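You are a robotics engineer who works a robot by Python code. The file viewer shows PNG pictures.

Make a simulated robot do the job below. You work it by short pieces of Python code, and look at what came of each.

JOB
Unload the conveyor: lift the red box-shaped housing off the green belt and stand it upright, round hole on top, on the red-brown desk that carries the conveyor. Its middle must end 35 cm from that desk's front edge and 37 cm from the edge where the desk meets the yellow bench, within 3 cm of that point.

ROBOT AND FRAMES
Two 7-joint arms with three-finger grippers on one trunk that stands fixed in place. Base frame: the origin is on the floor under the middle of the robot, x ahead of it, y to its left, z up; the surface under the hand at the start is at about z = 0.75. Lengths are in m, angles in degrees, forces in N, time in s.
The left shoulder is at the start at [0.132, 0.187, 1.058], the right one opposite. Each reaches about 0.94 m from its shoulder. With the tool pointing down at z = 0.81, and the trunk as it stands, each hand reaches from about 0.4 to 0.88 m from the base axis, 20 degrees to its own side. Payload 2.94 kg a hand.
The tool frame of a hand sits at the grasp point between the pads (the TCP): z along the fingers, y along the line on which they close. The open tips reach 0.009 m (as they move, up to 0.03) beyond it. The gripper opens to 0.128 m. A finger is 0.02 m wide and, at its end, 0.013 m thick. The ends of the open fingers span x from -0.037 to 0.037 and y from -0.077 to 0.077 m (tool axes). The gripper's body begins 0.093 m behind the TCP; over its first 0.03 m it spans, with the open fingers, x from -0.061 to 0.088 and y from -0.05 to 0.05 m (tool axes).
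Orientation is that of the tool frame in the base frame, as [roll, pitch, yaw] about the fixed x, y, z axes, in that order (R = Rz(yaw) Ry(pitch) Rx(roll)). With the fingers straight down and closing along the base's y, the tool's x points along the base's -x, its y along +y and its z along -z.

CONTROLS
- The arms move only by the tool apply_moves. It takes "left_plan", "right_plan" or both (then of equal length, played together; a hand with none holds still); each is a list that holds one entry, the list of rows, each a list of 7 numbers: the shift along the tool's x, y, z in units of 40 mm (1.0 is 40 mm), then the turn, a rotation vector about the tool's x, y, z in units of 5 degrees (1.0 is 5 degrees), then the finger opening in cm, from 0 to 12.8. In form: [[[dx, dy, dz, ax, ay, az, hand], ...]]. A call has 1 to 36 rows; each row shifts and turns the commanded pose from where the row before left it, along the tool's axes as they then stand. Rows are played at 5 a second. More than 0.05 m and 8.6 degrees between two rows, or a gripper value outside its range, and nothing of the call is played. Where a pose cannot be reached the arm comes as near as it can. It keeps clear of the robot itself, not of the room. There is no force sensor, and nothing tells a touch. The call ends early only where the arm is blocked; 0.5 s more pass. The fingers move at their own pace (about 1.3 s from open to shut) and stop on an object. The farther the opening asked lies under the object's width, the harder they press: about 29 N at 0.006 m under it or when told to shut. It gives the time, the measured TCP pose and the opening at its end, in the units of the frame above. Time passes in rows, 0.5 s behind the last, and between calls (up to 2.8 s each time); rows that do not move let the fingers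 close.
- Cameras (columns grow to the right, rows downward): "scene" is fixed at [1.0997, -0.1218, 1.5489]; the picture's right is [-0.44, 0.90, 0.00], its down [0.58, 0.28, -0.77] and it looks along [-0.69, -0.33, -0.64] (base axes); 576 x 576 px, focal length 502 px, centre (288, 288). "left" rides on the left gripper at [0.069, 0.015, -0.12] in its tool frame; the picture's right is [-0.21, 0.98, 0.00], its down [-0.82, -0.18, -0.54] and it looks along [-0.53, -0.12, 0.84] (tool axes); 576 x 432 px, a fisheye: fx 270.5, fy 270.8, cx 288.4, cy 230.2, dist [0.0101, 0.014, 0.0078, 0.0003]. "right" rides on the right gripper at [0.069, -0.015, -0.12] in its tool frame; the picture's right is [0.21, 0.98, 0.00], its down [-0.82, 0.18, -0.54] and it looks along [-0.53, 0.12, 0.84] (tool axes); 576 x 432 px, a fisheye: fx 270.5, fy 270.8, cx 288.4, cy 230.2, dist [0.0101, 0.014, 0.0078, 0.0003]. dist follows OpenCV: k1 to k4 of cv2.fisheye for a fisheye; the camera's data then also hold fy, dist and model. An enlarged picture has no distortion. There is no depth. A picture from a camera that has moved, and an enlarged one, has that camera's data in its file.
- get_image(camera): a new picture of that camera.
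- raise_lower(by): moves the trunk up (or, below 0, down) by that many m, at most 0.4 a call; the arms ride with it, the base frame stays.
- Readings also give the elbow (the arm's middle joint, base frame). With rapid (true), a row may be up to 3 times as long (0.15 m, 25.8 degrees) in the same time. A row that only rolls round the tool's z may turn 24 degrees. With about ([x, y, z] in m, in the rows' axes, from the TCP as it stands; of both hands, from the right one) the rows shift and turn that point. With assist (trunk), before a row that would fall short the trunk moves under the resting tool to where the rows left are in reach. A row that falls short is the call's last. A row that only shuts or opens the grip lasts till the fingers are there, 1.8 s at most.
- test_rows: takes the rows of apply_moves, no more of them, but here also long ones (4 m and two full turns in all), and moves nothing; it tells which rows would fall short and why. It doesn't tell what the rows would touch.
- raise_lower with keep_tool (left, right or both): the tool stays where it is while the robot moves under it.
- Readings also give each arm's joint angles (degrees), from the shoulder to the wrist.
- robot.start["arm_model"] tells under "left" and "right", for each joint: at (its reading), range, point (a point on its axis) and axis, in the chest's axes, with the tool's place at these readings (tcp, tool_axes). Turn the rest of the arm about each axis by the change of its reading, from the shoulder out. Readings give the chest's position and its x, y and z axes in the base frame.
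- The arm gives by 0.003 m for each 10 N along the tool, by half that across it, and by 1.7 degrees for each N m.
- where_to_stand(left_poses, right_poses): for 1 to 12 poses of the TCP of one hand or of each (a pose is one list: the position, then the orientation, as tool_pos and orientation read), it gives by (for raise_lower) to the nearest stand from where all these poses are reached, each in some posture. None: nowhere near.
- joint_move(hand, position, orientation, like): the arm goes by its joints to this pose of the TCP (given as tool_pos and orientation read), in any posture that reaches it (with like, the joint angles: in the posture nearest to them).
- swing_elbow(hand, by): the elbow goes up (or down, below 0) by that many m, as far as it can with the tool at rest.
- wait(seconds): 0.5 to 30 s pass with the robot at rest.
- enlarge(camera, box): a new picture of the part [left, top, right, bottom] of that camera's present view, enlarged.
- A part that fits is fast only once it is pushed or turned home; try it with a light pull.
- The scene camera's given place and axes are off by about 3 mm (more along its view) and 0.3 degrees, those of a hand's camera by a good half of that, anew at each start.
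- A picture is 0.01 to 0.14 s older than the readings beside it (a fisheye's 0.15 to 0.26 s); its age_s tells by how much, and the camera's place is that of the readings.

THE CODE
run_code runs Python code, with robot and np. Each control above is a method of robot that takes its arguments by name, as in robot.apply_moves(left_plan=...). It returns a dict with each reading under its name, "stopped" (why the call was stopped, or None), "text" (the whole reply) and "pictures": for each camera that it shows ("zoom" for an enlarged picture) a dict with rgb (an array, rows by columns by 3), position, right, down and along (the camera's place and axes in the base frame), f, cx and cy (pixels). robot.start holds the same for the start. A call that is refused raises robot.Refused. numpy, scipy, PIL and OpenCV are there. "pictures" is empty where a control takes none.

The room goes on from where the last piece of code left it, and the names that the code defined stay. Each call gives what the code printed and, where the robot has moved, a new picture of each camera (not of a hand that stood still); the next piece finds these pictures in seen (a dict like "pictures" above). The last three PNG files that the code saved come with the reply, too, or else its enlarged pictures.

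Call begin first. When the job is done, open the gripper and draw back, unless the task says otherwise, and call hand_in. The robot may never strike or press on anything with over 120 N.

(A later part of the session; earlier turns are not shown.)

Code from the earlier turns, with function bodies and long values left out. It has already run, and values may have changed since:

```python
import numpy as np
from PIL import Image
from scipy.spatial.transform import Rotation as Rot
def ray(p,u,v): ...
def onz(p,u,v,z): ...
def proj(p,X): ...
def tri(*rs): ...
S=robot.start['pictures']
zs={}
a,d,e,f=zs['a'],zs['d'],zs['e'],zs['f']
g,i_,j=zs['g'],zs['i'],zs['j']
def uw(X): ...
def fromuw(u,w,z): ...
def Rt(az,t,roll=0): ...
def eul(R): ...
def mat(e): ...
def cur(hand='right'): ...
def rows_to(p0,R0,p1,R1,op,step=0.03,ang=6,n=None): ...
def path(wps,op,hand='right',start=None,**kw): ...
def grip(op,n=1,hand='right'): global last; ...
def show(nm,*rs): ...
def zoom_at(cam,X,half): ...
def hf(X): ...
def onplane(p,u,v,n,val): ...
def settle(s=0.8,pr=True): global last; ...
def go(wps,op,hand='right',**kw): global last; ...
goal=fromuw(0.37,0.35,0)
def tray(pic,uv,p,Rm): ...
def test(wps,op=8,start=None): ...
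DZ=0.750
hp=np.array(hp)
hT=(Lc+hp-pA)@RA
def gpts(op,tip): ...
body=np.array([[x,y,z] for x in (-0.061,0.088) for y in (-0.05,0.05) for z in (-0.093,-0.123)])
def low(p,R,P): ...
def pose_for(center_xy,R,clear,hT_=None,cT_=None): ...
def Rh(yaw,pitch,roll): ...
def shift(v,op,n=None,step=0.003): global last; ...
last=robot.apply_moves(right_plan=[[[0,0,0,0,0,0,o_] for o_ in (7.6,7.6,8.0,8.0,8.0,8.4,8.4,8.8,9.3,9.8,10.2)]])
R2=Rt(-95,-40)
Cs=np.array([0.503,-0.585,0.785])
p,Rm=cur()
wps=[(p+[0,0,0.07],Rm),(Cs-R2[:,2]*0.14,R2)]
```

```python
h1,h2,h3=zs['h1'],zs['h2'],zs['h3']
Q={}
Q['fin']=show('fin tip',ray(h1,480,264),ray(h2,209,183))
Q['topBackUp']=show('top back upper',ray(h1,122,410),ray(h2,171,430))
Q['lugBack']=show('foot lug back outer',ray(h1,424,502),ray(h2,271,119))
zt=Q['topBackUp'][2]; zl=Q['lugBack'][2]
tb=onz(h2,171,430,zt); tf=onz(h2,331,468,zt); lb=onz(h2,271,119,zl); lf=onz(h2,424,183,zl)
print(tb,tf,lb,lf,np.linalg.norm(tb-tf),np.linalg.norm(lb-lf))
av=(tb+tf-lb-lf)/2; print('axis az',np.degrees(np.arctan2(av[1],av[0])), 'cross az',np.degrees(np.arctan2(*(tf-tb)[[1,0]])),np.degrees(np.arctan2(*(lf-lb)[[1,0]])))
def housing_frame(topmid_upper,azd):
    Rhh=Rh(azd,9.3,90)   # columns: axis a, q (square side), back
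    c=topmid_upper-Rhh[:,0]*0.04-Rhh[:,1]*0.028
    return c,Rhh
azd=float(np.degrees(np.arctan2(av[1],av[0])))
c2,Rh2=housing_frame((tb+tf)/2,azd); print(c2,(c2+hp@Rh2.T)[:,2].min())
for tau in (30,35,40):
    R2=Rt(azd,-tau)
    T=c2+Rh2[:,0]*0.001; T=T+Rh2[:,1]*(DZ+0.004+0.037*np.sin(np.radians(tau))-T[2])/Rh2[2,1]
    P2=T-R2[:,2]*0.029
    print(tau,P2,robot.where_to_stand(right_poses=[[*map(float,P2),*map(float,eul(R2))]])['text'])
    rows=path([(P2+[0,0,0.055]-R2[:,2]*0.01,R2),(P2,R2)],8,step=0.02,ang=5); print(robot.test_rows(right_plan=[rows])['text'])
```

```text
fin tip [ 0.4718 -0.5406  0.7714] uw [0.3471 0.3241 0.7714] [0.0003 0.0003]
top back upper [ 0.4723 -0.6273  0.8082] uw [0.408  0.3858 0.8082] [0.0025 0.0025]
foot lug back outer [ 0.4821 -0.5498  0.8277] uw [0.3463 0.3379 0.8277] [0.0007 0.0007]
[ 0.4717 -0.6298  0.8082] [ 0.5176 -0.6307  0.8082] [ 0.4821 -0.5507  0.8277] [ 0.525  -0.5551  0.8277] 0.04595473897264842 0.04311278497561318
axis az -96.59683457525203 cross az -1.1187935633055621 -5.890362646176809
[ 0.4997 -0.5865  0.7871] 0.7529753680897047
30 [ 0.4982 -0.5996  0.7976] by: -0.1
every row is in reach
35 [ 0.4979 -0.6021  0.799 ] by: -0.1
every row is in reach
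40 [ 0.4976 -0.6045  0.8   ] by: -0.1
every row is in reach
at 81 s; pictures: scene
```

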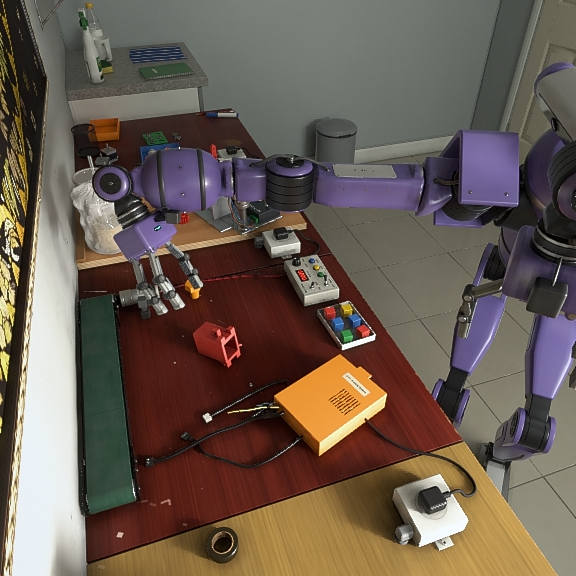

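```python
azd=-95.8
c2,Rh2=housing_frame((tb+tf)/2,azd); c2[2]-=(c2+hp@Rh2.T)[:,2].min()-DZ; print(c2)
tau=39
R2=Rt(azd,-tau)
T=c2+Rh2[:,0]*0.001; T=T+Rh2[:,1]*(DZ+0.004+0.037*np.sin(np.radians(tau))-T[2])/Rh2[2,1]
P2=T-R2[:,2]*0.029; print(P2)
def erect_path(P2,R2,c2,Rh2,azf,n=10,clear=0.012,pr=False):
    hT2=(c2+hp@Rh2.T-P2)@R2; cT2=R2.T@(c2-P2); wp=[]
    for k in range(0,n+1):
        s=k/n
        Rn=Rh(azd+(azf-azd)*s,9.3-99.3*s,90)
        R=Rn@Rh2.T@R2
        xy=c2[:2]+(goal[:2]-c2[:2])*s
        p=pose_for(xy,R,clear,hT2,cT2); wp.append((p,R))
        if pr: print(k,p,eul(R),round(low(p,R,gpts(0.045,0.029)),4),round(low(p,R,body),4))
    return wp,hT2,cT2
for azf in (-45,-60,-30):
    wp,hT2,cT2=erect_path(P2,R2,c2,Rh2,azf,pr=(azf==-45))
    pf,Rf=wp[-1]
    test([(P2-R2[:,2]*0.06+[0,0,0.01],R2),(P2,R2)]+wp+[(pf-[0,0,0.012],Rf),(pf-Rf[:,2]*0.08,Rf)])
```

```text
[ 0.4991 -0.5865  0.7841]
[ 0.4973 -0.6045  0.7998]
0 [ 0.4973 -0.6045  0.8118] [180.  -39.   84.2] 0.016 0.0957
1 [ 0.4964 -0.6005  0.8201] [180.   -29.07  89.28] 0.0267 0.1217
2 [ 0.4949 -0.5959  0.8286] [180.   -19.14  94.36] 0.0391 0.1465
3 [ 0.4928 -0.5909  0.8352] [180.    -9.21  99.44] 0.0507 0.1672
4 [ 0.49   -0.5857  0.8396] [180.     0.72 104.52] 0.0601 0.1815
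5 [ 0.4864 -0.5806  0.8416] [180.    10.65 109.6 ] 0.0563 0.1668
6 [ 0.4821 -0.5757  0.8413] [-180.     20.58  114.68] 0.0511 0.1474
7 [ 0.4773 -0.5712  0.8386] [180.    30.51 119.76] 0.0448 0.124
8 [ 0.472  -0.5674  0.8336] [180.    40.44 124.84] 0.0375 0.0973
9 [ 0.4664 -0.5643  0.8264] [180.    50.37 129.92] 0.0295 0.068
10 [ 0.4608 -0.5621  0.8174] [180.   60.3 135. ] 0.0209 0.037
15 right hand would fall short: row 15 (row 15: joint 2, 4, 7 at its end (1 is at the shoulder); short by 0.032 m and 0.0 degrees; the last pose is in reach with the trunk moved by 0.05 m; with assist the robot looks for a place from which the rows are in reach)
15 right hand would fall short: row 15 (row 15: joint 2, 4 at its end (1 is at the shoulder); short by 0.012 m and 0.0 degrees; another posture of the arm reaches the last pose; with assist the robot looks for a place from which the rows are in reach)
15 right hand would fall short: row 15 (row 15: joint 4 at its end (1 is at the shoulder); short by 0.018 m and 0.0 degrees; another posture of the arm reaches the last pose; with assist the robot looks for a place from which the rows are in reach)
at 81 s; pictures: scene
```

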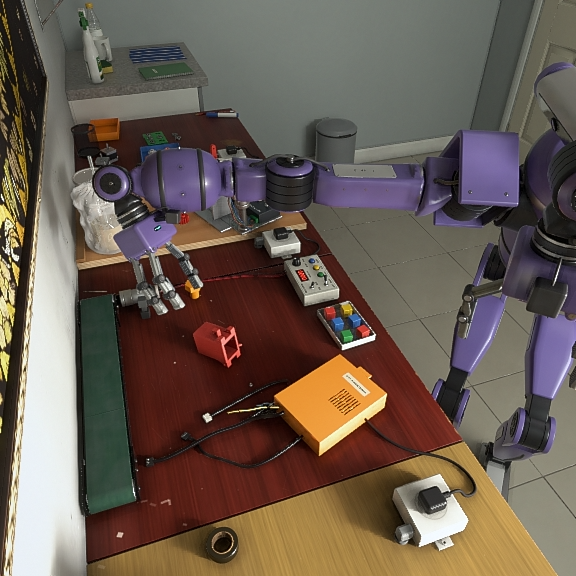

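```python
from scipy.optimize import least_squares
AM=robot.start['arm_model']['right']
at=np.array(AM['at']); rng=np.array(AM['range']); PT=np.array(AM['point']); AX=np.array(AM['axis'])
def fk(q,st=None):
    st=st or last
    Cp=np.array(st['chest position']); Ca=np.array(st['chest axes']).T
    R=np.eye(3); t=np.zeros(3); js=[]
    for i in range(7):
        js.append(Cp+Ca@(R@PT[i]+t))
        Ri=Rot.from_rotvec(AX[i]/np.linalg.norm(AX[i])*np.radians(q[i]-at[i])).as_matrix()
        t=R@(PT[i]-Ri@PT[i])+t; R=R@Ri
    return Cp+Ca@(R@np.array(AM['tcp'])+t),Ca@R@np.array(AM['tool_axes']).T,np.array(js)
p,Rm,js=fk(last['right_joint angles']); print(p,eul(Rm),cur()[0],js[3])
def ik(p,R,q0,fix=None):
    def res(q):
        pp,RR,js=fk(q)
        r=[*(pp-p)*1000,*np.degrees(Rot.from_matrix(RR@R.T).as_rotvec())*3,*(q-q0)*0.003]
        if fix is not None: r.append((js[3][2]-fix)*300)
        return r
    s=least_squares(res,np.clip(q0,rng[:,0]+.01,rng[:,1]-.01),bounds=(rng[:,0],rng[:,1])); return s.x,np.linalg.norm(s.fun[:6])
for name,q0 in (('now',np.array(last['right_joint angles'])),('old',np.array([-50,115,70,50,117,-100,40.]))):
    print(name); q=q0
    wp,_,_=erect_path(P2,R2,c2,Rh2,-45)
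    for p,R in [(P2-R2[:,2]*0.06+[0,0,0.01],R2),(P2,R2)]+wp[::2]:
        q,e=ik(p,R,q); js=fk(q)[2]; print(np.round(q),round(e,2),js[3],js[5])
```

```text
[ 0.4909 -0.6686  0.8946] [173.2693 -34.2032  93.1438] [ 0.491  -0.6685  0.8939] [ 0.2909 -0.5176  1.0713]
now
[  71.   93.  -42.   27.  131. -111.   56.] 0.0 [ 0.2646 -0.5302  1.0533] [ 0.4783 -0.7911  1.0414]
[ 56.  97. -43.  46. 145. -96.  58.] 0.0 [ 0.2289 -0.543   1.0584] [ 0.4821 -0.7536  0.9848]
[ 56.  98. -42.  46. 145. -96.  59.] 0.0 [ 0.2272 -0.5432  1.0652] [ 0.4821 -0.7536  0.9968]
[ 54. 110. -42.  69. 133. -82.  63.] 0.0 [ 0.2024 -0.5391  1.1353] [ 0.5009 -0.6737  1.0535]
[ 53. 121. -43.  90. 119. -66.  69.] 0.0 [ 0.1802 -0.5211  1.1984] [ 0.4892 -0.5828  1.0776]
[ 51. 130. -46. 111.  95. -50.  86.] 0.0 [ 0.1635 -0.4964  1.2469] [ 0.4472 -0.4997  1.0642]
[ 56. 132. -56. 128.  50. -49. 116.] 0.0 [ 0.1476 -0.4971  1.2492] [ 0.3837 -0.4407  1.0148]
[ 54. 126. -68. 137.   4. -64. 142.] 0.0 [ 0.1597 -0.5143  1.2186] [ 0.3146 -0.4159  0.9354]
old
[-66. 120.  59.  33. 164. -98.  50.] 16.52 [ 0.2492 -0.5198  1.1134] [ 0.4696 -0.7686  1.0555]
[-66. 118.  58.  47. 164. -86.  52.] 15.93 [ 0.2389 -0.5243  1.116 ] [ 0.4781 -0.7325  1.0005]
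[-66. 118.  59.  45. 164. -88.  52.] 12.75 [ 0.2395 -0.524   1.1163] [ 0.4787 -0.7367  1.0094]
[-55. 111.  67.  62. 133. -82.  62.] 0.0 [ 0.2051 -0.5344  1.1371] [ 0.5009 -0.6737  1.0535]
[-52. 104.  74.  85. 104. -77.  74.] 0.0 [ 0.1604 -0.5454  1.1435] [ 0.4892 -0.5828  1.0776]
[-52.  98.  76. 106.  79. -73.  86.] 0.0 [ 0.1233 -0.551   1.1439] [ 0.4472 -0.4997  1.0642]
[-53.  93.  70. 123.  48. -68.  99.] 0.0 [ 0.0919 -0.5532  1.1415] [ 0.3837 -0.4407  1.0148]
[-54.  92.  53. 132.   7. -67. 119.] 0.0 [ 0.08   -0.5546  1.1344] [ 0.3146 -0.4159  0.9353]
at 81 s; pictures: none, as the robot has not moved
```

```python
def test(wps,op=8,step=0.15,ang=25):
    rows=path(wps,op,step=step,ang=ang); t=robot.test_rows(right_plan=[rows])['text']; print(len(rows),t); return t.startswith('every')
pre=(P2-R2[:,2]*0.055+[0,0,0.015],R2)
for azf in (-15,-25,-35):
    wp,hT2,cT2=erect_path(P2,R2,c2,Rh2,azf)
    pf,Rf=wp[-1]
    ok=test([pre,(P2,R2)]+wp+[(pf-[0,0,0.012],Rf),(pf-Rf[:,2]*0.05+[0,0,0.04],Rf),(pf-Rf[:,2]*0.05+[0,0,0.12],Rf)],step=0.04,ang=8)
if test([pre,(P2,R2)],step=0.012,ang=3):
    go([pre],8.0,step=0.012,ang=3)
    zs['i1']=zoom_at('right',c2,100)
    zs['i2']=zoom_at('scene',c2+[0,-0.02,0.02],55)
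```

```text
31 right hand would fall short: row 29, 30, 31 (row 29: joint 2, 7 at its end (1 is at the shoulder); short by 0.005 m and 0.0 degrees; another posture of the arm reaches the last pose; with assist the robot looks for a place from which the rows are in reach)
31 right hand would fall short: row 30, 31 (row 30: joint 2 at its end (1 is at the shoulder); short by 0.042 m and 0.0 degrees; another posture of the arm reaches the last pose; with assist the robot looks for a place from which the rows are in reach)
31 right hand would fall short: row 29, 30, 31 (row 29: joint 2, 4 at its end (1 is at the shoulder); short by 0.011 m and 0.0 degrees; another posture of the arm reaches the last pose; with assist the robot looks for a place from which the rows are in reach)
10 every row is in reach
settled [0.4951, -0.64, 0.8584] [179.9, -39.2, 84.2] 0.0802 elbow [0.2601, -0.5326, 1.0541] [69.4, 93.3, -39.7, 28.1, 130.8, -110.9, 56.7]
err mm [ 1.3391 -1.0535  0.8349] deg [ 0.1911 -0.0974 -0.0631]
at 83 s; pictures: scene, right, 201_zoom.png, 203_zoom.png
```

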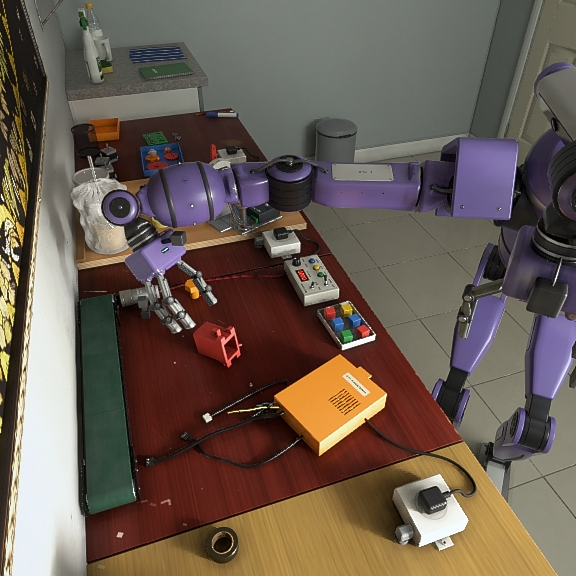

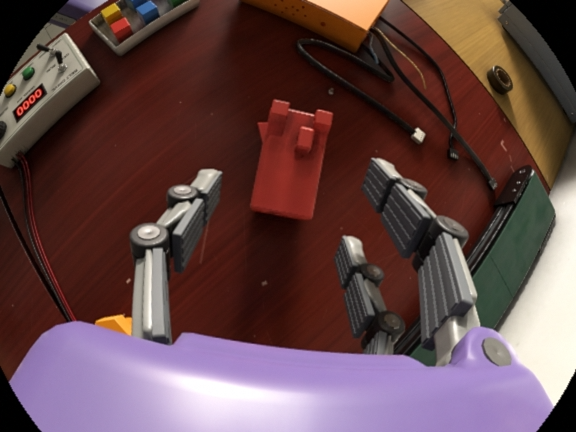

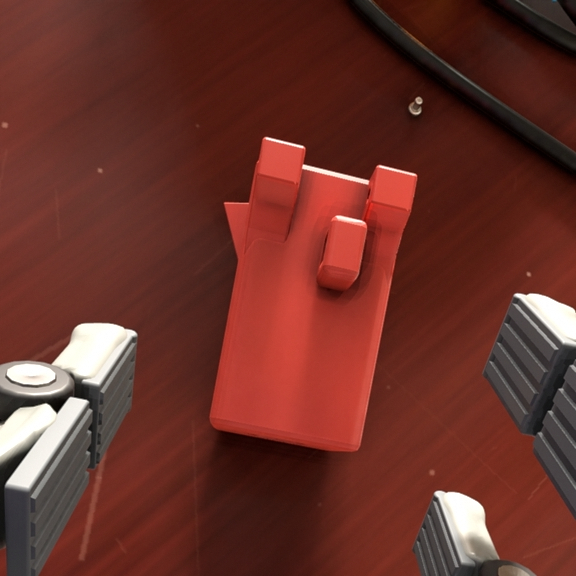

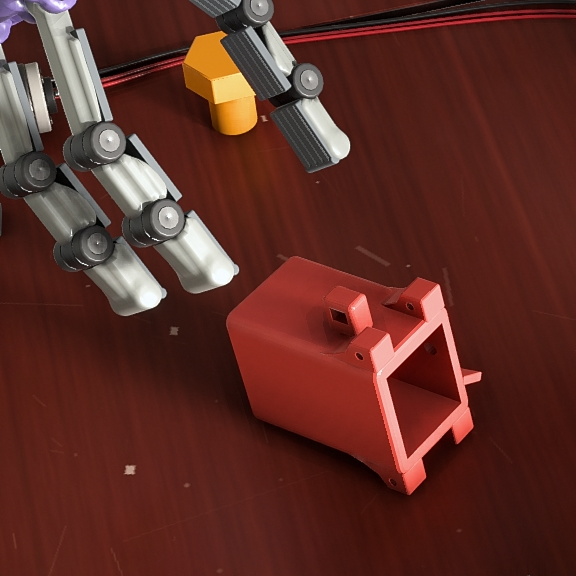

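```python
i1=zs['i1']
zt=DZ+0.056*0.987+0.0005; zl=DZ+0.078*0.987+0.0018
tb=onz(i1,210,427,zt); tf=onz(i1,362,446,zt); lb=onz(i1,262,137,zl); lf=onz(i1,418,174,zl)
print(tb,tf,lb,lf,np.linalg.norm(tb-tf),np.linalg.norm(lb-lf))
av=(tb+tf-lb-lf)/2; print('axis az',np.degrees(np.arctan2(av[1],av[0])), 'cross az',np.degrees(np.arctan2(*(tf-tb)[[1,0]])),np.degrees(np.arctan2(*(lf-lb)[[1,0]])))
show('fin',ray(i1,225,203),ray(h1,480,264))
show('lb',ray(i1,262,137),ray(h1,424,502))
azd=float(np.degrees(np.arctan2(av[1],av[0])))
c2n,Rh2=housing_frame((tb+tf)/2,azd); print(c2n,c2,(c2n+hp@Rh2.T)[:,2].min())
c2=c2n; c2[2]-=(c2+hp@Rh2.T)[:,2].min()-DZ
R2=Rt(azd,-tau)
T=c2+Rh2[:,0]*0.001; T=T+Rh2[:,1]*(DZ+0.0045+0.037*np.sin(np.radians(tau))-T[2])/Rh2[2,1]
P2=T-R2[:,2]*0.029; print(P2)
if test([(P2,R2)],step=0.008,ang=3):
    go([(P2,R2)],8.0,step=0.008,ang=3)
    zs['j1']=zoom_at('right',c2,130)
    zs['j2']=zoom_at('scene',c2+[0,-0.01,0.01],48)
```

```text
[ 0.4745 -0.6276  0.8058] [ 0.52   -0.6294  0.8058] [ 0.4826 -0.551   0.8288] [ 0.5266 -0.5552  0.8288] 0.04556956006071133 0.04425161718183265
axis az -95.56134686742915 cross az -2.234258707948566 -5.510458058341401
fin [ 0.4729 -0.5401  0.7711] uw [0.3459 0.3245 0.7711] [0. 0.]
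lb [ 0.4825 -0.5496  0.8278] uw [0.3458 0.3381 0.8278] [0.0006 0.0006]
[ 0.5015 -0.5847  0.7846] [ 0.4991 -0.5865  0.7841] 0.7505080798812188
[ 0.4998 -0.6029  0.8003]
9 every row is in reach
settled [0.4968, -0.6027, 0.8011] [-180.0, -39.1, 84.5] 0.0802 elbow [0.2246, -0.5404, 1.0517] [52.4, 96.2, -36.3, 45.8, 142.0, -96.5, 59.5]
err mm [-2.9534  0.1738  0.7779] deg [ 0.0995 -0.0096  0.0613]
at 86 s; pictures: scene, right, 209_zoom.png, 211_zoom.png
```

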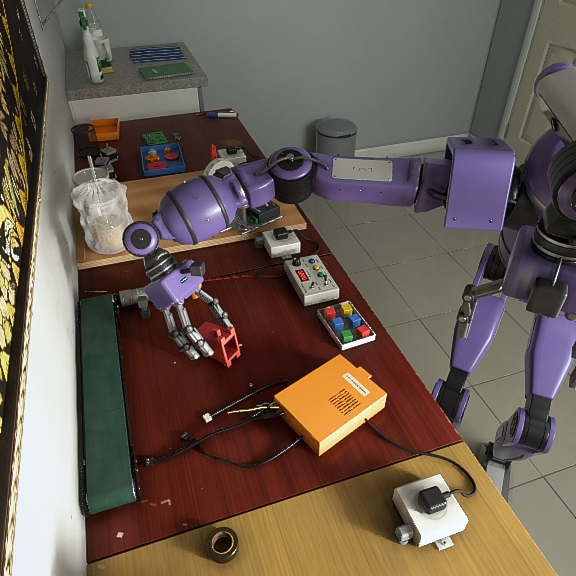

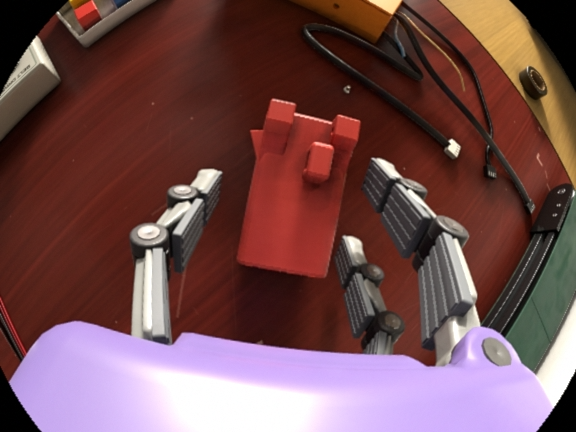

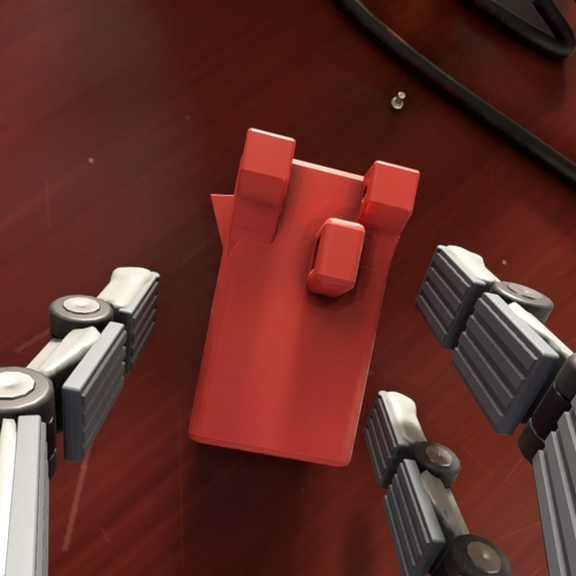

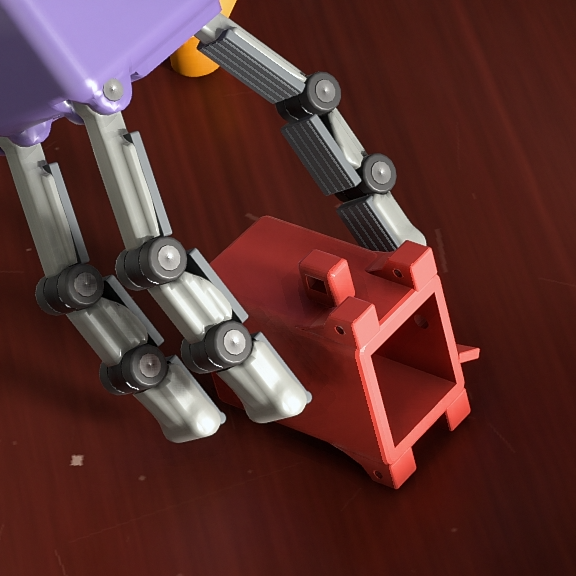

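```python
shift([0.0025,0,0],8.0)
last=robot.apply_moves(right_plan=[[[0,0,0,0,0,0,o_] for o_ in (7.2,6.4,5.7,5.1,4.7,4.2,3.5,3.5,3.5)]]); settle()
zs['k1']=robot.enlarge(camera='right',box=[160,70,440,350])['pictures']['zoom']
zs['k2']=zoom_at('scene',c2+[0,-0.01,0.01],48)
```

```text
settled [0.501, -0.6022, 0.8008] [-180.0, -39.1, 84.5] 0.0802 elbow [0.2263, -0.5418, 1.0511] [53.4, 95.7, -36.3, 45.1, 141.1, -96.9, 59.8]
 moved mm [ 4.2  0.5 -0.3]
settled [0.501, -0.6023, 0.8008] [-180.0, -39.1, 84.5] 0.0459 elbow [0.2263, -0.5418, 1.0511] [53.4, 95.7, -36.3, 45.2, 141.1, -96.9, 59.8]
at 91 s; pictures: scene, right, 217_zoom.png, 219_zoom.png
```

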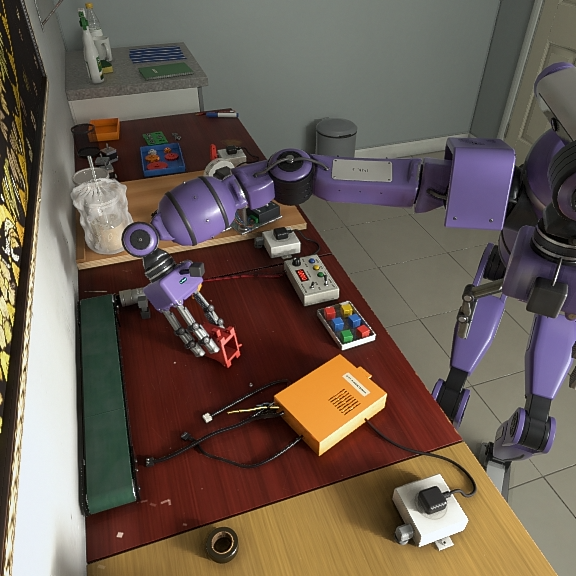

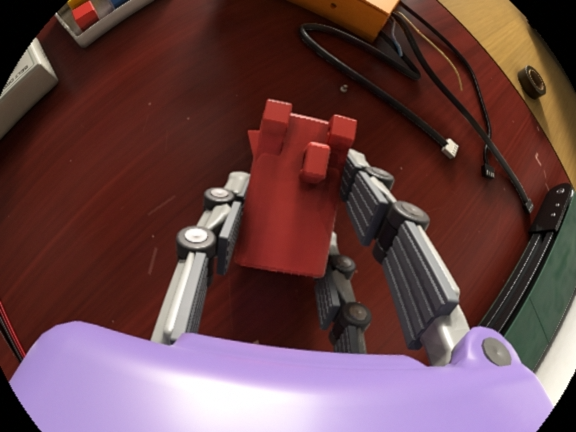

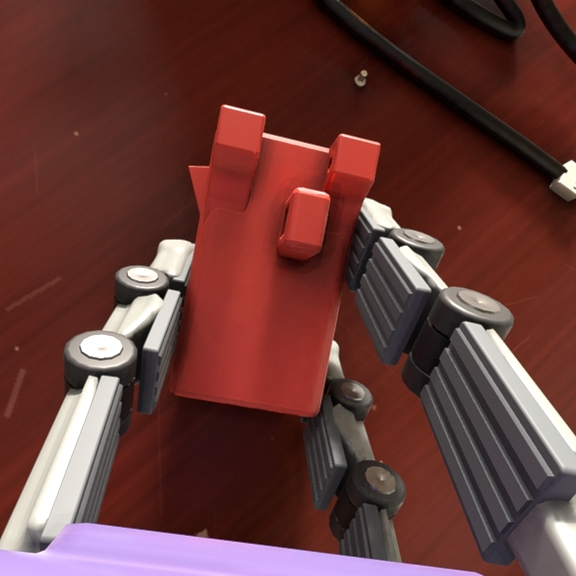

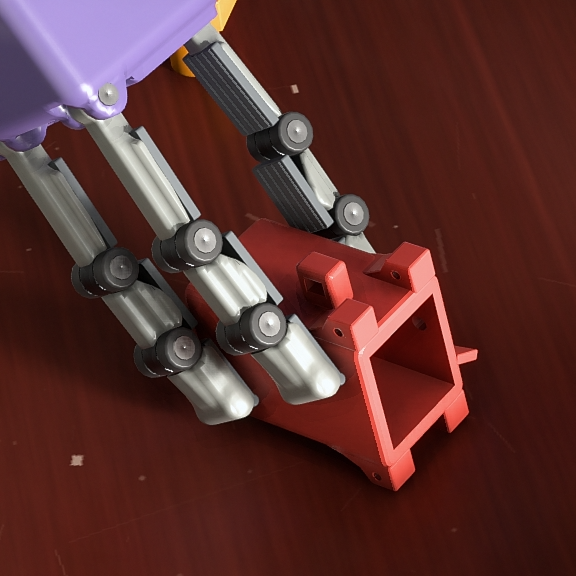

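```python
pB,RB=cur()
c2b=c2+RB[:,1]*((pB-c2)@RB[:,1])
wp,hT2,cT2=erect_path(pB,RB,c2b,Rh2,-25)
go(wp[:1],3.5,step=0.004)
zs['l0']=robot.enlarge(camera='right',box=[160,70,440,350])['pictures']['zoom']
if last['right_opening']>0.043 and test(wp[1:6],3.5,step=0.01,ang=3.2):
    go(wp[1:6],3.5,step=0.01,ang=3.2)
zs['l1']=robot.enlarge(camera='right',box=[160,70,440,350])['pictures']['zoom']
```

```text
settled [0.5013, -0.6023, 0.812] [-180.0, -39.1, 84.5] 0.0459 elbow [0.2285, -0.5445, 1.0611] [53.4, 96.7, -35.9, 45.7, 141.5, -97.5, 60.4]
err mm [ 0.3  0.  -0.8] deg [-0. -0.  0.]
20 every row is in reach
settled [0.4859, -0.5769, 0.8406] [-179.8, 10.6, 119.8] 0.0459 elbow [0.1737, -0.5023, 1.2378] [47.6, 128.4, -42.8, 101.3, 112.7, -53.2, 64.0]
err mm [-1.7046  1.8764 -1.2021] deg [-0.1178  0.1052  0.0043]
at 98 s; pictures: scene, right, 223_zoom.png, 227_zoom.png
```

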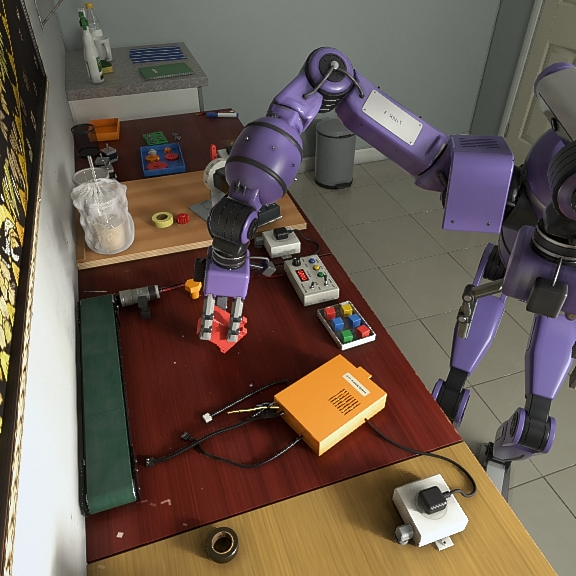

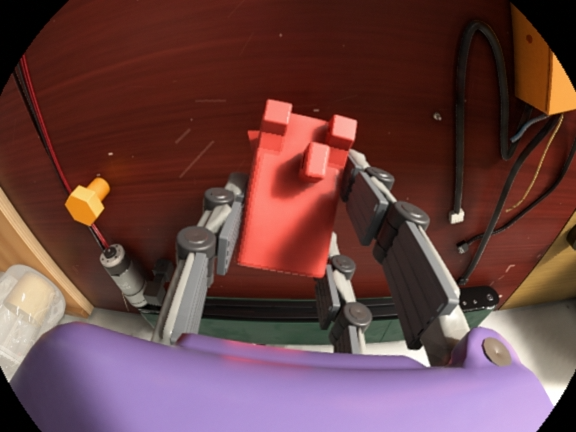

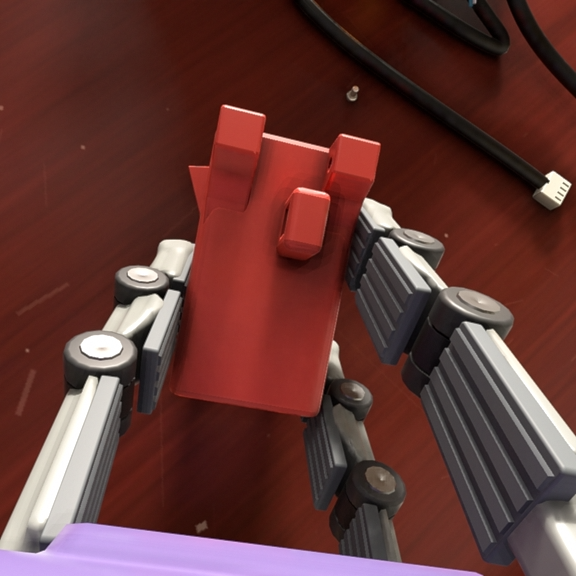

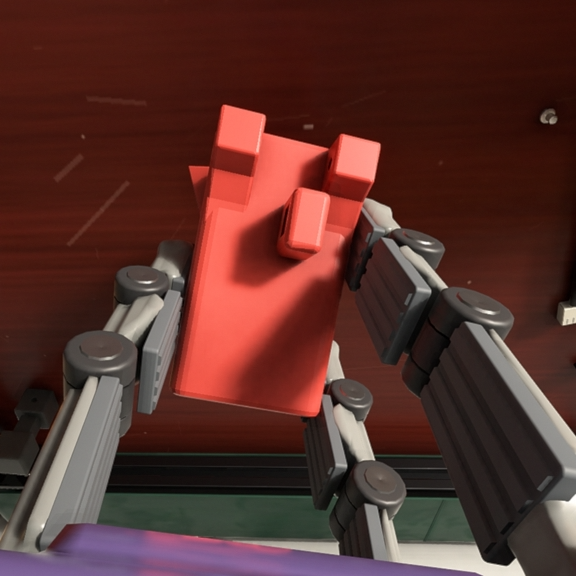

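```python
last=robot.swing_elbow(hand='right',by=-0.10); print(last['text']); settle()
pf,Rf=wp[-1]
test(wp[6:]+[(pf-[0,0,0.012],Rf),(pf-Rf[:,2]*0.05+[0,0,0.04],Rf),(pf-Rf[:,2]*0.05+[0,0,0.12],Rf)],3.5,step=0.02,ang=4)
```

```text
t: 100.5
left_tool_pos: [0.5581, -0.051, 1.0716]
left_orientation: [-180.0, 0.1, -180.0]
left_opening: 0.1279
left_joint angles: [135.5, 42.8, -55.1, 88.1, 103.2, -115.4, 80.8]
left_elbow: [0.4795, 0.2417, 1.161]
right_tool_pos: [0.4858, -0.5769, 0.8404]
right_orientation: [-179.7, 10.6, 119.8]
right_opening: 0.0459
right_joint angles: [128.0, 121.4, -103.7, 102.9, 90.8, -73.7, 69.0]
right_elbow: [0.1355, -0.5423, 1.1413]
trunk travel left (down, up): [-0.261, 0.287]
chest position: [0.0816, 0.0003, 1.0603]
chest axes: [[0.8036, 0.0, -0.5952], [0.0, 1.0, 0.0001], [0.5952, 0.0, 0.8036]]
settled [0.486, -0.5769, 0.8405] [-179.8, 10.6, 119.8] 0.0459 elbow [0.1355, -0.5423, 1.1413] [127.9, 121.4, -103.6, 102.9, 90.8, -73.7, 69.0]
30 right hand would fall short: row 26, 27, 28, 29, 30 (row 26: joint 2 at its end (1 is at the shoulder); short by 0.003 m and 0.0 degrees; another posture of the arm reaches the last pose; with assist the robot looks for a place from which the rows are in reach)
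at 101 s; pictures: scene
```

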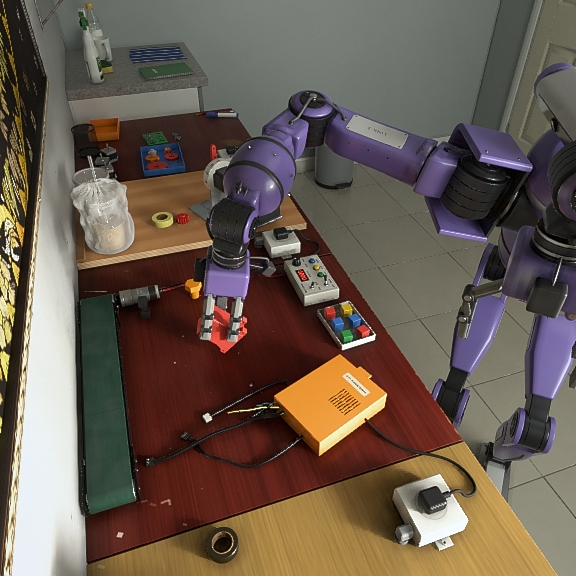

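```python
test(wp[6:]+[(pf-[0,0,0.012],Rf),(pf+[0,0,0.10],Rf)],3.5,step=0.02,ang=4)
if test(wp[6:]+[(pf-[0,0,0.015],Rf)],3.5,step=0.01,ang=3.2):
    go(wp[6:],3.5,step=0.01,ang=3.2)
p,Rm=cur(); print('centre',p+Rm@cT2,uw(p+Rm@cT2),'low',low(p,Rm,hT2))
zs['m1']=robot.enlarge(camera='right',box=[160,70,440,350])['pictures']['zoom']
zs['m2']=zoom_at('scene',p+[0.01,0,-0.02],48)
zs['m3']=zoom_at('left',p+[0.01,0,-0.02],48)
```

```text
27 right hand would fall short: row 27 (row 27: joint 2 at its end (1 is at the shoulder); short by 0.006 m and 0.0 degrees; another posture of the arm reaches the last pose; with assist the robot looks for a place from which the rows are in reach)
22 every row is in reach
settled [0.4564, -0.569, 0.8174] [-179.9, 60.3, 155.4] 0.0459 elbow [-0.0163, -0.5193, 1.1117] [129.6, 145.0, -131.7, 130.7, -4.9, -33.4, 100.5]
err mm [ 0.0429 -2.0646  0.7906] deg [-0.0321 -0.0954  0.3231]
centre [ 0.474  -0.5771  0.8028] [0.3713 0.3515 0.8028] low 0.012751971827887454
at 106 s; pictures: scene, right, 237_zoom.png, 239_zoom.png, 241_zoom.png
```

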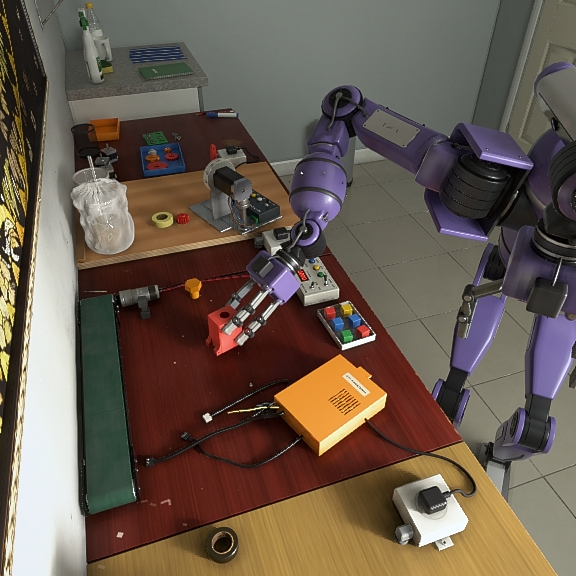

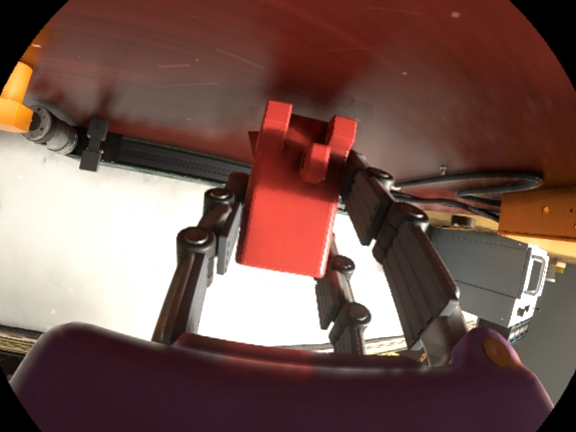

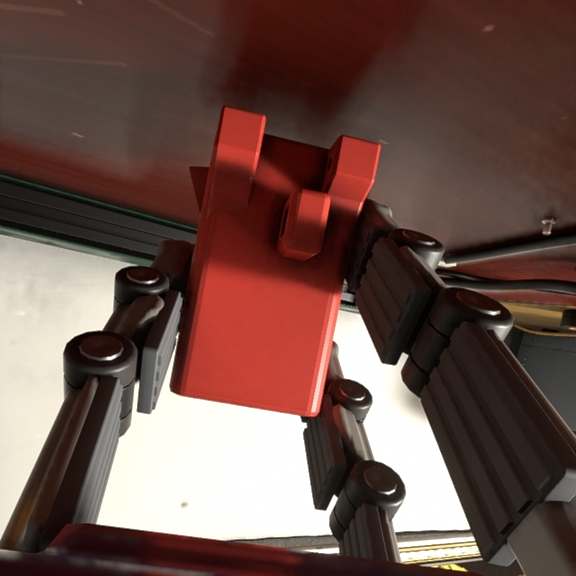

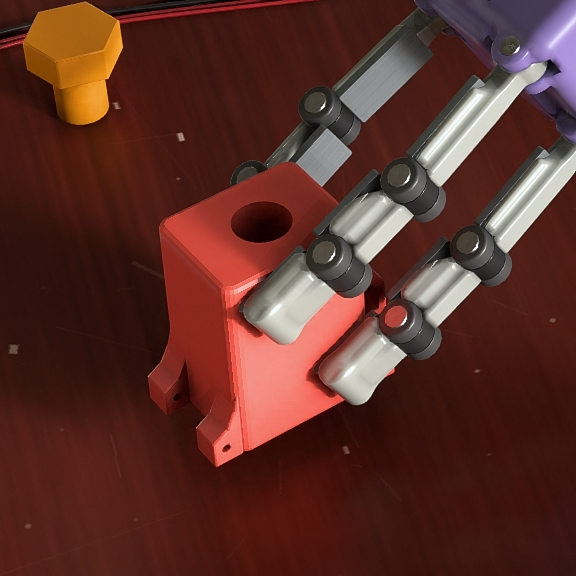

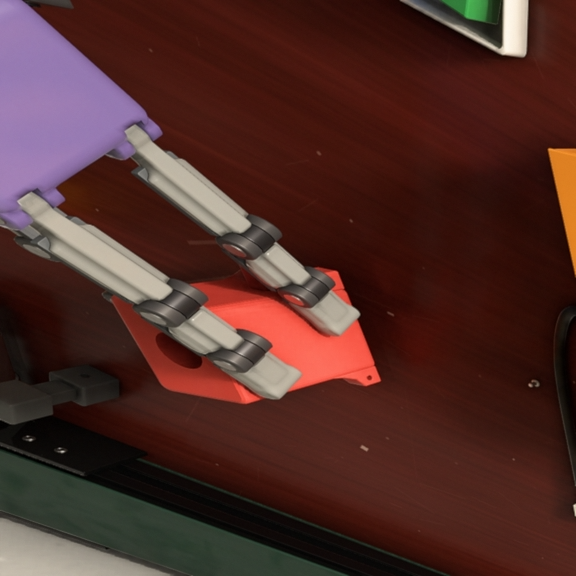

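```python
shift([0,0.001,-0.009],3.5)
p,Rm=cur(); print(low(p,Rm,hT2))
shift([0,0,-max(0.001,low(p,Rm,hT2))-0.0005],3.5,step=0.0015)
p,Rm=cur(); print(low(p,Rm,hT2),uw(p+Rm@cT2))
zs['n1']=robot.enlarge(camera='right',box=[220,60,400,240])['pictures']['zoom']
zs['n2']=zoom_at('scene',p+[0.01,0,-0.02],48)
```

```text
settled [0.458, -0.5683, 0.8097] [-179.9, 60.3, 155.4] 0.0459 elbow [-0.0006, -0.5245, 1.128] [124.8, 141.7, -131.0, 130.5, -11.3, -34.5, 109.6]
 moved mm [ 1.6  0.7 -7.7]
0.005051971827887414
settled [0.4566, -0.5675, 0.8054] [-179.9, 60.3, 155.4] 0.0459 elbow [0.0187, -0.5305, 1.1414] [119.9, 138.6, -129.8, 130.2, -16.5, -36.0, 117.6]
 moved mm [-1.4  0.8 -4.3]
0.0007519718278874432 [0.3701 0.3506 0.7908]
at 110 s; pictures: scene, right, 247_zoom.png, 249_zoom.png
```

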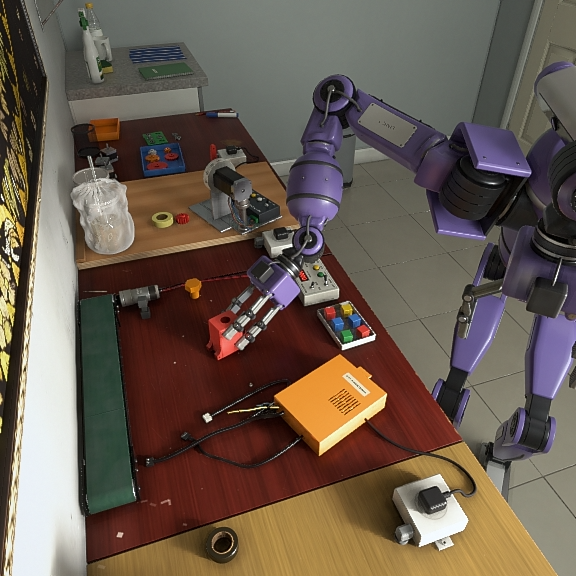

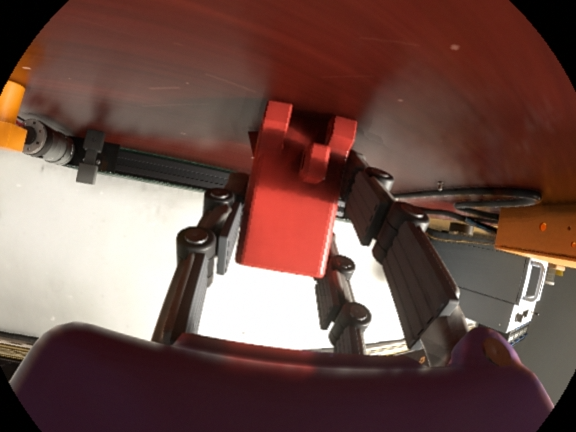

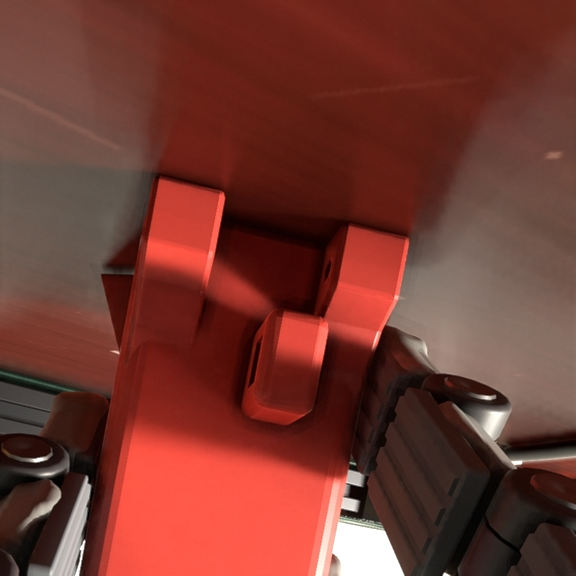

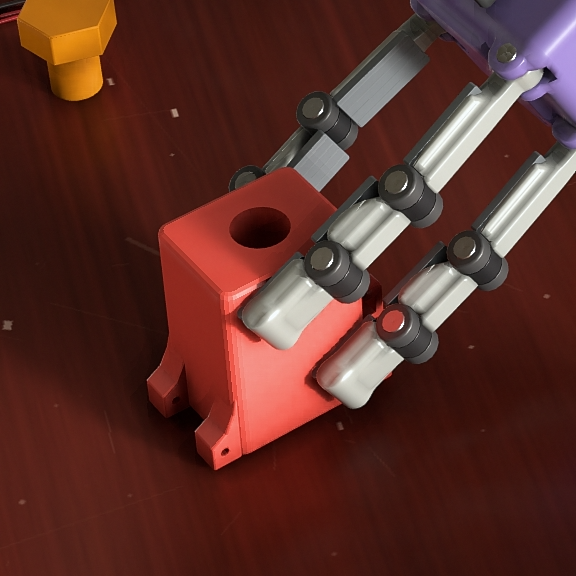

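```python
shift([0,0,-0.001],3.5)
last=robot.apply_moves(right_plan=[[[0,0,0,0,0,0,o_] for o_ in (4.2,4.2,4.7,4.7,5.2,5.8,6.6,7.5,8.5,9.5,9.5)]]); settle()
p,Rm=cur()
zs['o2']=zoom_at('scene',p+[0.01,0,-0.02],48)
test([(p+[0,0,0.10],Rm)],9.5,step=0.01)
test([(p+[0,0,0.07]-Rm[:,2]*0.01,Rm),(p+[0.02,0,0.2],Rt(-25,25))],9.5,step=0.012,ang=4)
```

```text
settled [0.4567, -0.5675, 0.8053] [-180.0, 60.3, 155.3] 0.0459 elbow [0.0239, -0.5256, 1.1474] [117.7, 138.0, -128.3, 130.3, -17.4, -36.2, 119.6]
 moved mm [ 0.1  0.  -0.1]
settled [0.4576, -0.568, 0.804] [-179.8, 60.3, 155.3] 0.0949 elbow [0.0233, -0.5271, 1.1459] [118.0, 138.0, -128.8, 130.2, -17.9, -36.2, 119.9]
10 every row is in reach
18 right hand would fall short: row 10, 11, 12, 13, 14 (row 10: joint 2 at its end (1 is at the shoulder); short by 0.008 m and 2.0 degrees; another posture of the arm reaches the last pose; with assist the robot looks for a place from which the rows are in reach)
at 116 s; pictures: scene, right, 256_zoom.png
```

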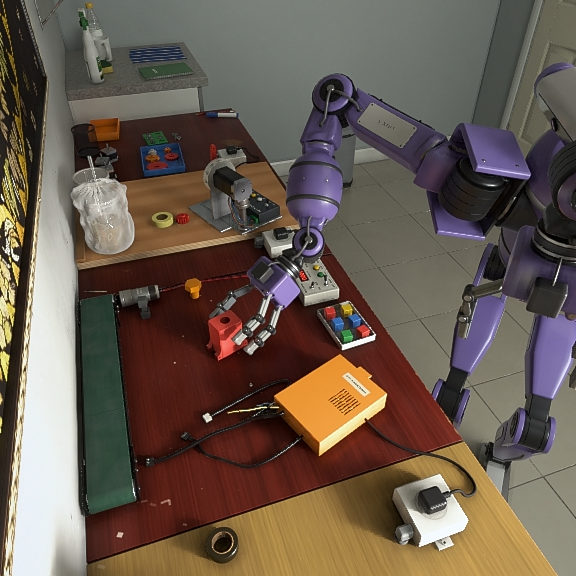

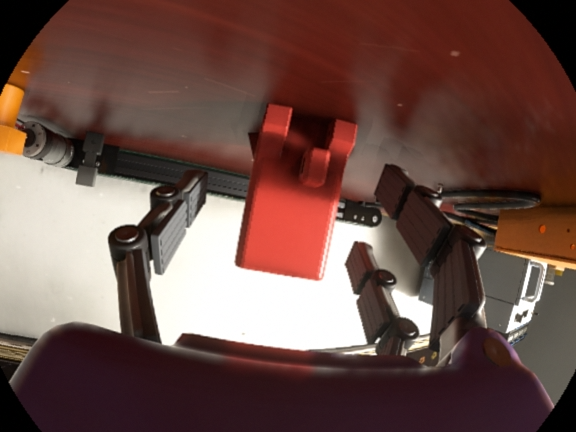

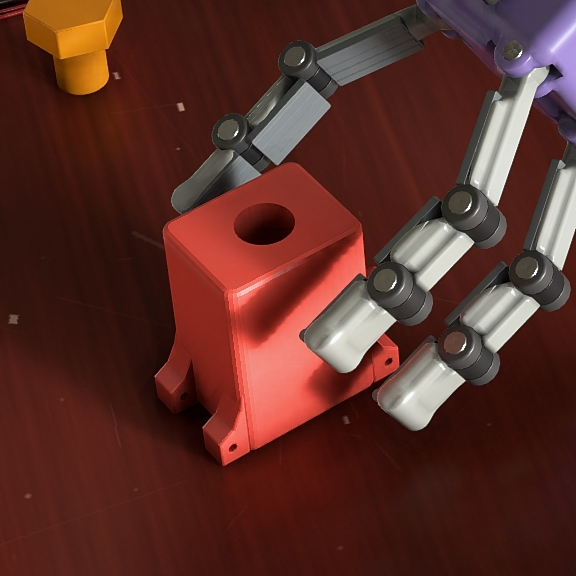

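```python
p,Rm=cur()
go([(p+[0,0,0.09],Rm)],9.5,step=0.01)
last=robot.raise_lower(by=0.10); print(last['text']); settle()
G3=np.array([goal[0],goal[1],0.80])
zs['p1']=zoom_at('right',G3,70)
zs['p2']=zoom_at('scene',G3,48)
zs['p3']=zoom_at('left',G3,45)
```

```text
settled [0.459, -0.5666, 0.8935] [-179.8, 60.3, 155.3] 0.0949 elbow [-0.0041, -0.4907, 1.2071] [100.9, 146.6, -101.8, 135.8, 1.8, -29.1, 111.4]
err mm [ 1.4  1.4 -0.5] deg [0. 0. 0.]
t: 120.3
left_tool_pos: [0.5595, -0.0515, 1.1721]
left_orientation: [180.0, -0.2, 180.0]
left_opening: 0.1279
left_joint angles: [133.2, 41.4, -56.4, 83.0, 103.4, -115.0, 76.9]
left_elbow: [0.4607, 0.2347, 1.264]
right_tool_pos: [0.458, -0.5673, 0.9907]
right_orientation: [-180.0, 60.3, 155.3]
right_opening: 0.0949
right_joint angles: [95.7, 142.8, -99.1, 134.3, 5.8, -29.9, 109.5]
right_elbow: [-0.0073, -0.4993, 1.2985]
trunk travel left (down, up): [-0.352, 0.195]
chest position: [0.0659, -0.0003, 1.1462]
chest axes: [[0.8483, 0.0, -0.5295], [0.0, 1.0, 0.0], [0.5295, 0.0, 0.8483]]
settled [0.4576, -0.5683, 0.9923] [-179.9, 60.4, 155.2] 0.0949 elbow [-0.0073, -0.497, 1.3002] [95.7, 142.9, -99.0, 134.3, 5.8, -29.9, 109.5]
at 121 s; pictures: scene, right, left, 265_zoom.png, 267_zoom.png, 269_zoom.png
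```

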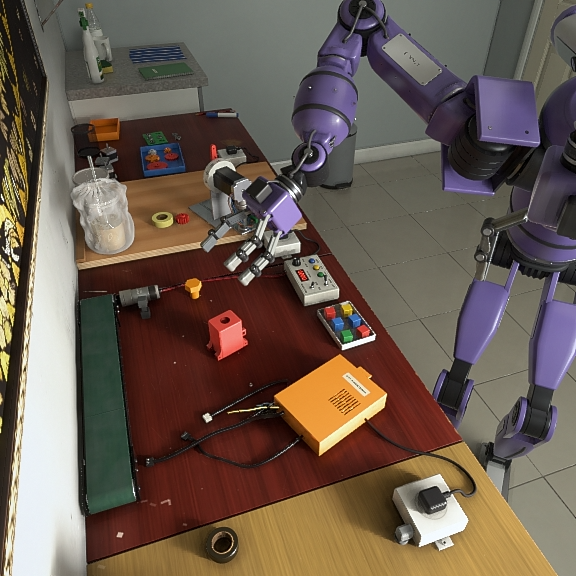

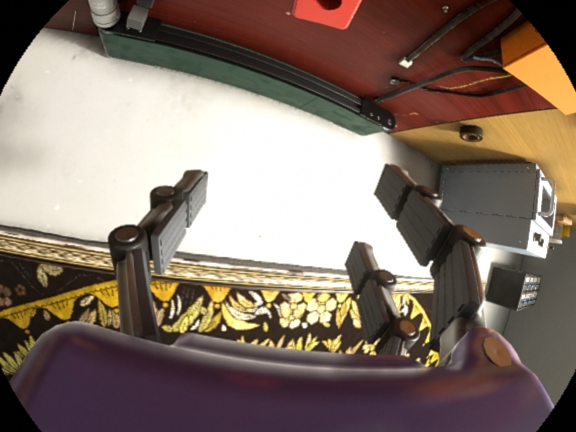

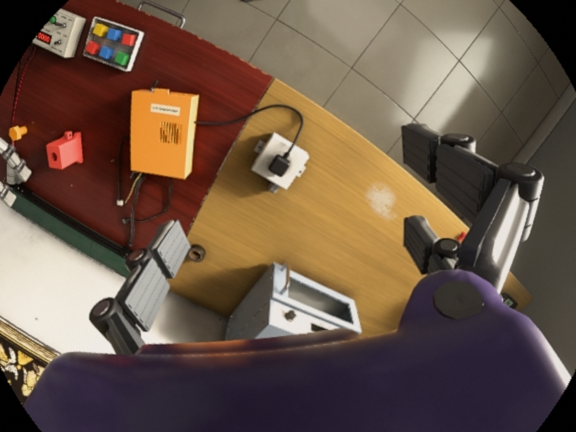

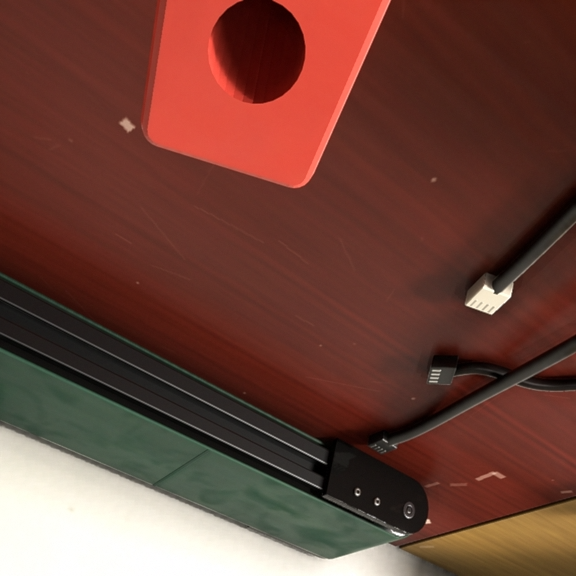

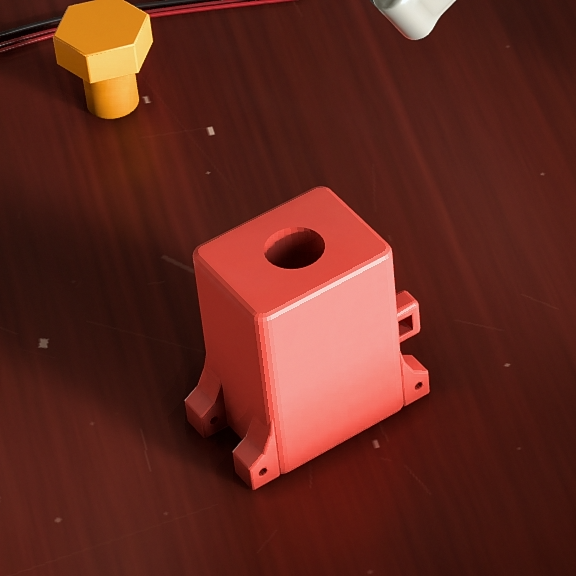

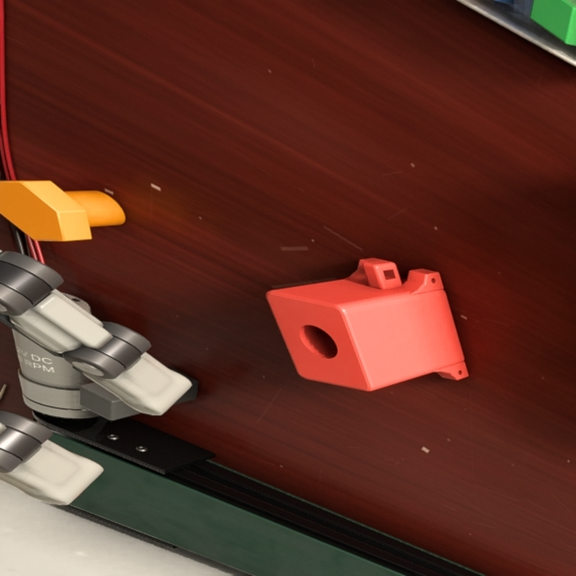

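```python
p1,p2,p3=zs['p1'],zs['p2'],zs['p3']
show('hole, 3 cams',ray(p1,257,50),ray(p2,294,247),ray(p3,319,342))
# scene camera alone, against the edges as that same camera sees them
hs=onz(p2,294,247,0.83); c0=onz(a,299.5,286.5,0.75); c1=onz(g,256,214,0.75); c2_=onz(f,154,499,0.75)
def dist(P,A,B): d=(B-A)[:2]/np.linalg.norm((B-A)[:2]); v=(P-A)[:2]; return abs(d[0]*v[1]-d[1]*v[0])
print('from front edge',dist(hs,c0,c1),'from bench edge',dist(hs,c0,c2_))
now=robot.get_image(camera='scene')['pictures']['scene']['rgb']
A=np.concatenate([S['scene']['rgb'][100:576,50:500],now[100:576,50:500]],1)
Image.fromarray(A).resize((1350,714),Image.LANCZOS).save('cmp2.png')
q=robot.enlarge(camera='scene',box=[280,210,400,330])['pictures']['zoom']
Image.fromarray(np.concatenate([g['rgb'],q['rgb']],1)).save('ctrl.png')
```

```text
hole, 3 cams [ 0.4758 -0.5749  0.8251] uw [0.3685 0.3512 0.8251] [0.0023 0.0037 0.0017]
from front edge 0.34785214419968064 from bench edge 0.36172789349442186
at 121 s; pictures: cmp2.png, ctrl.png
```

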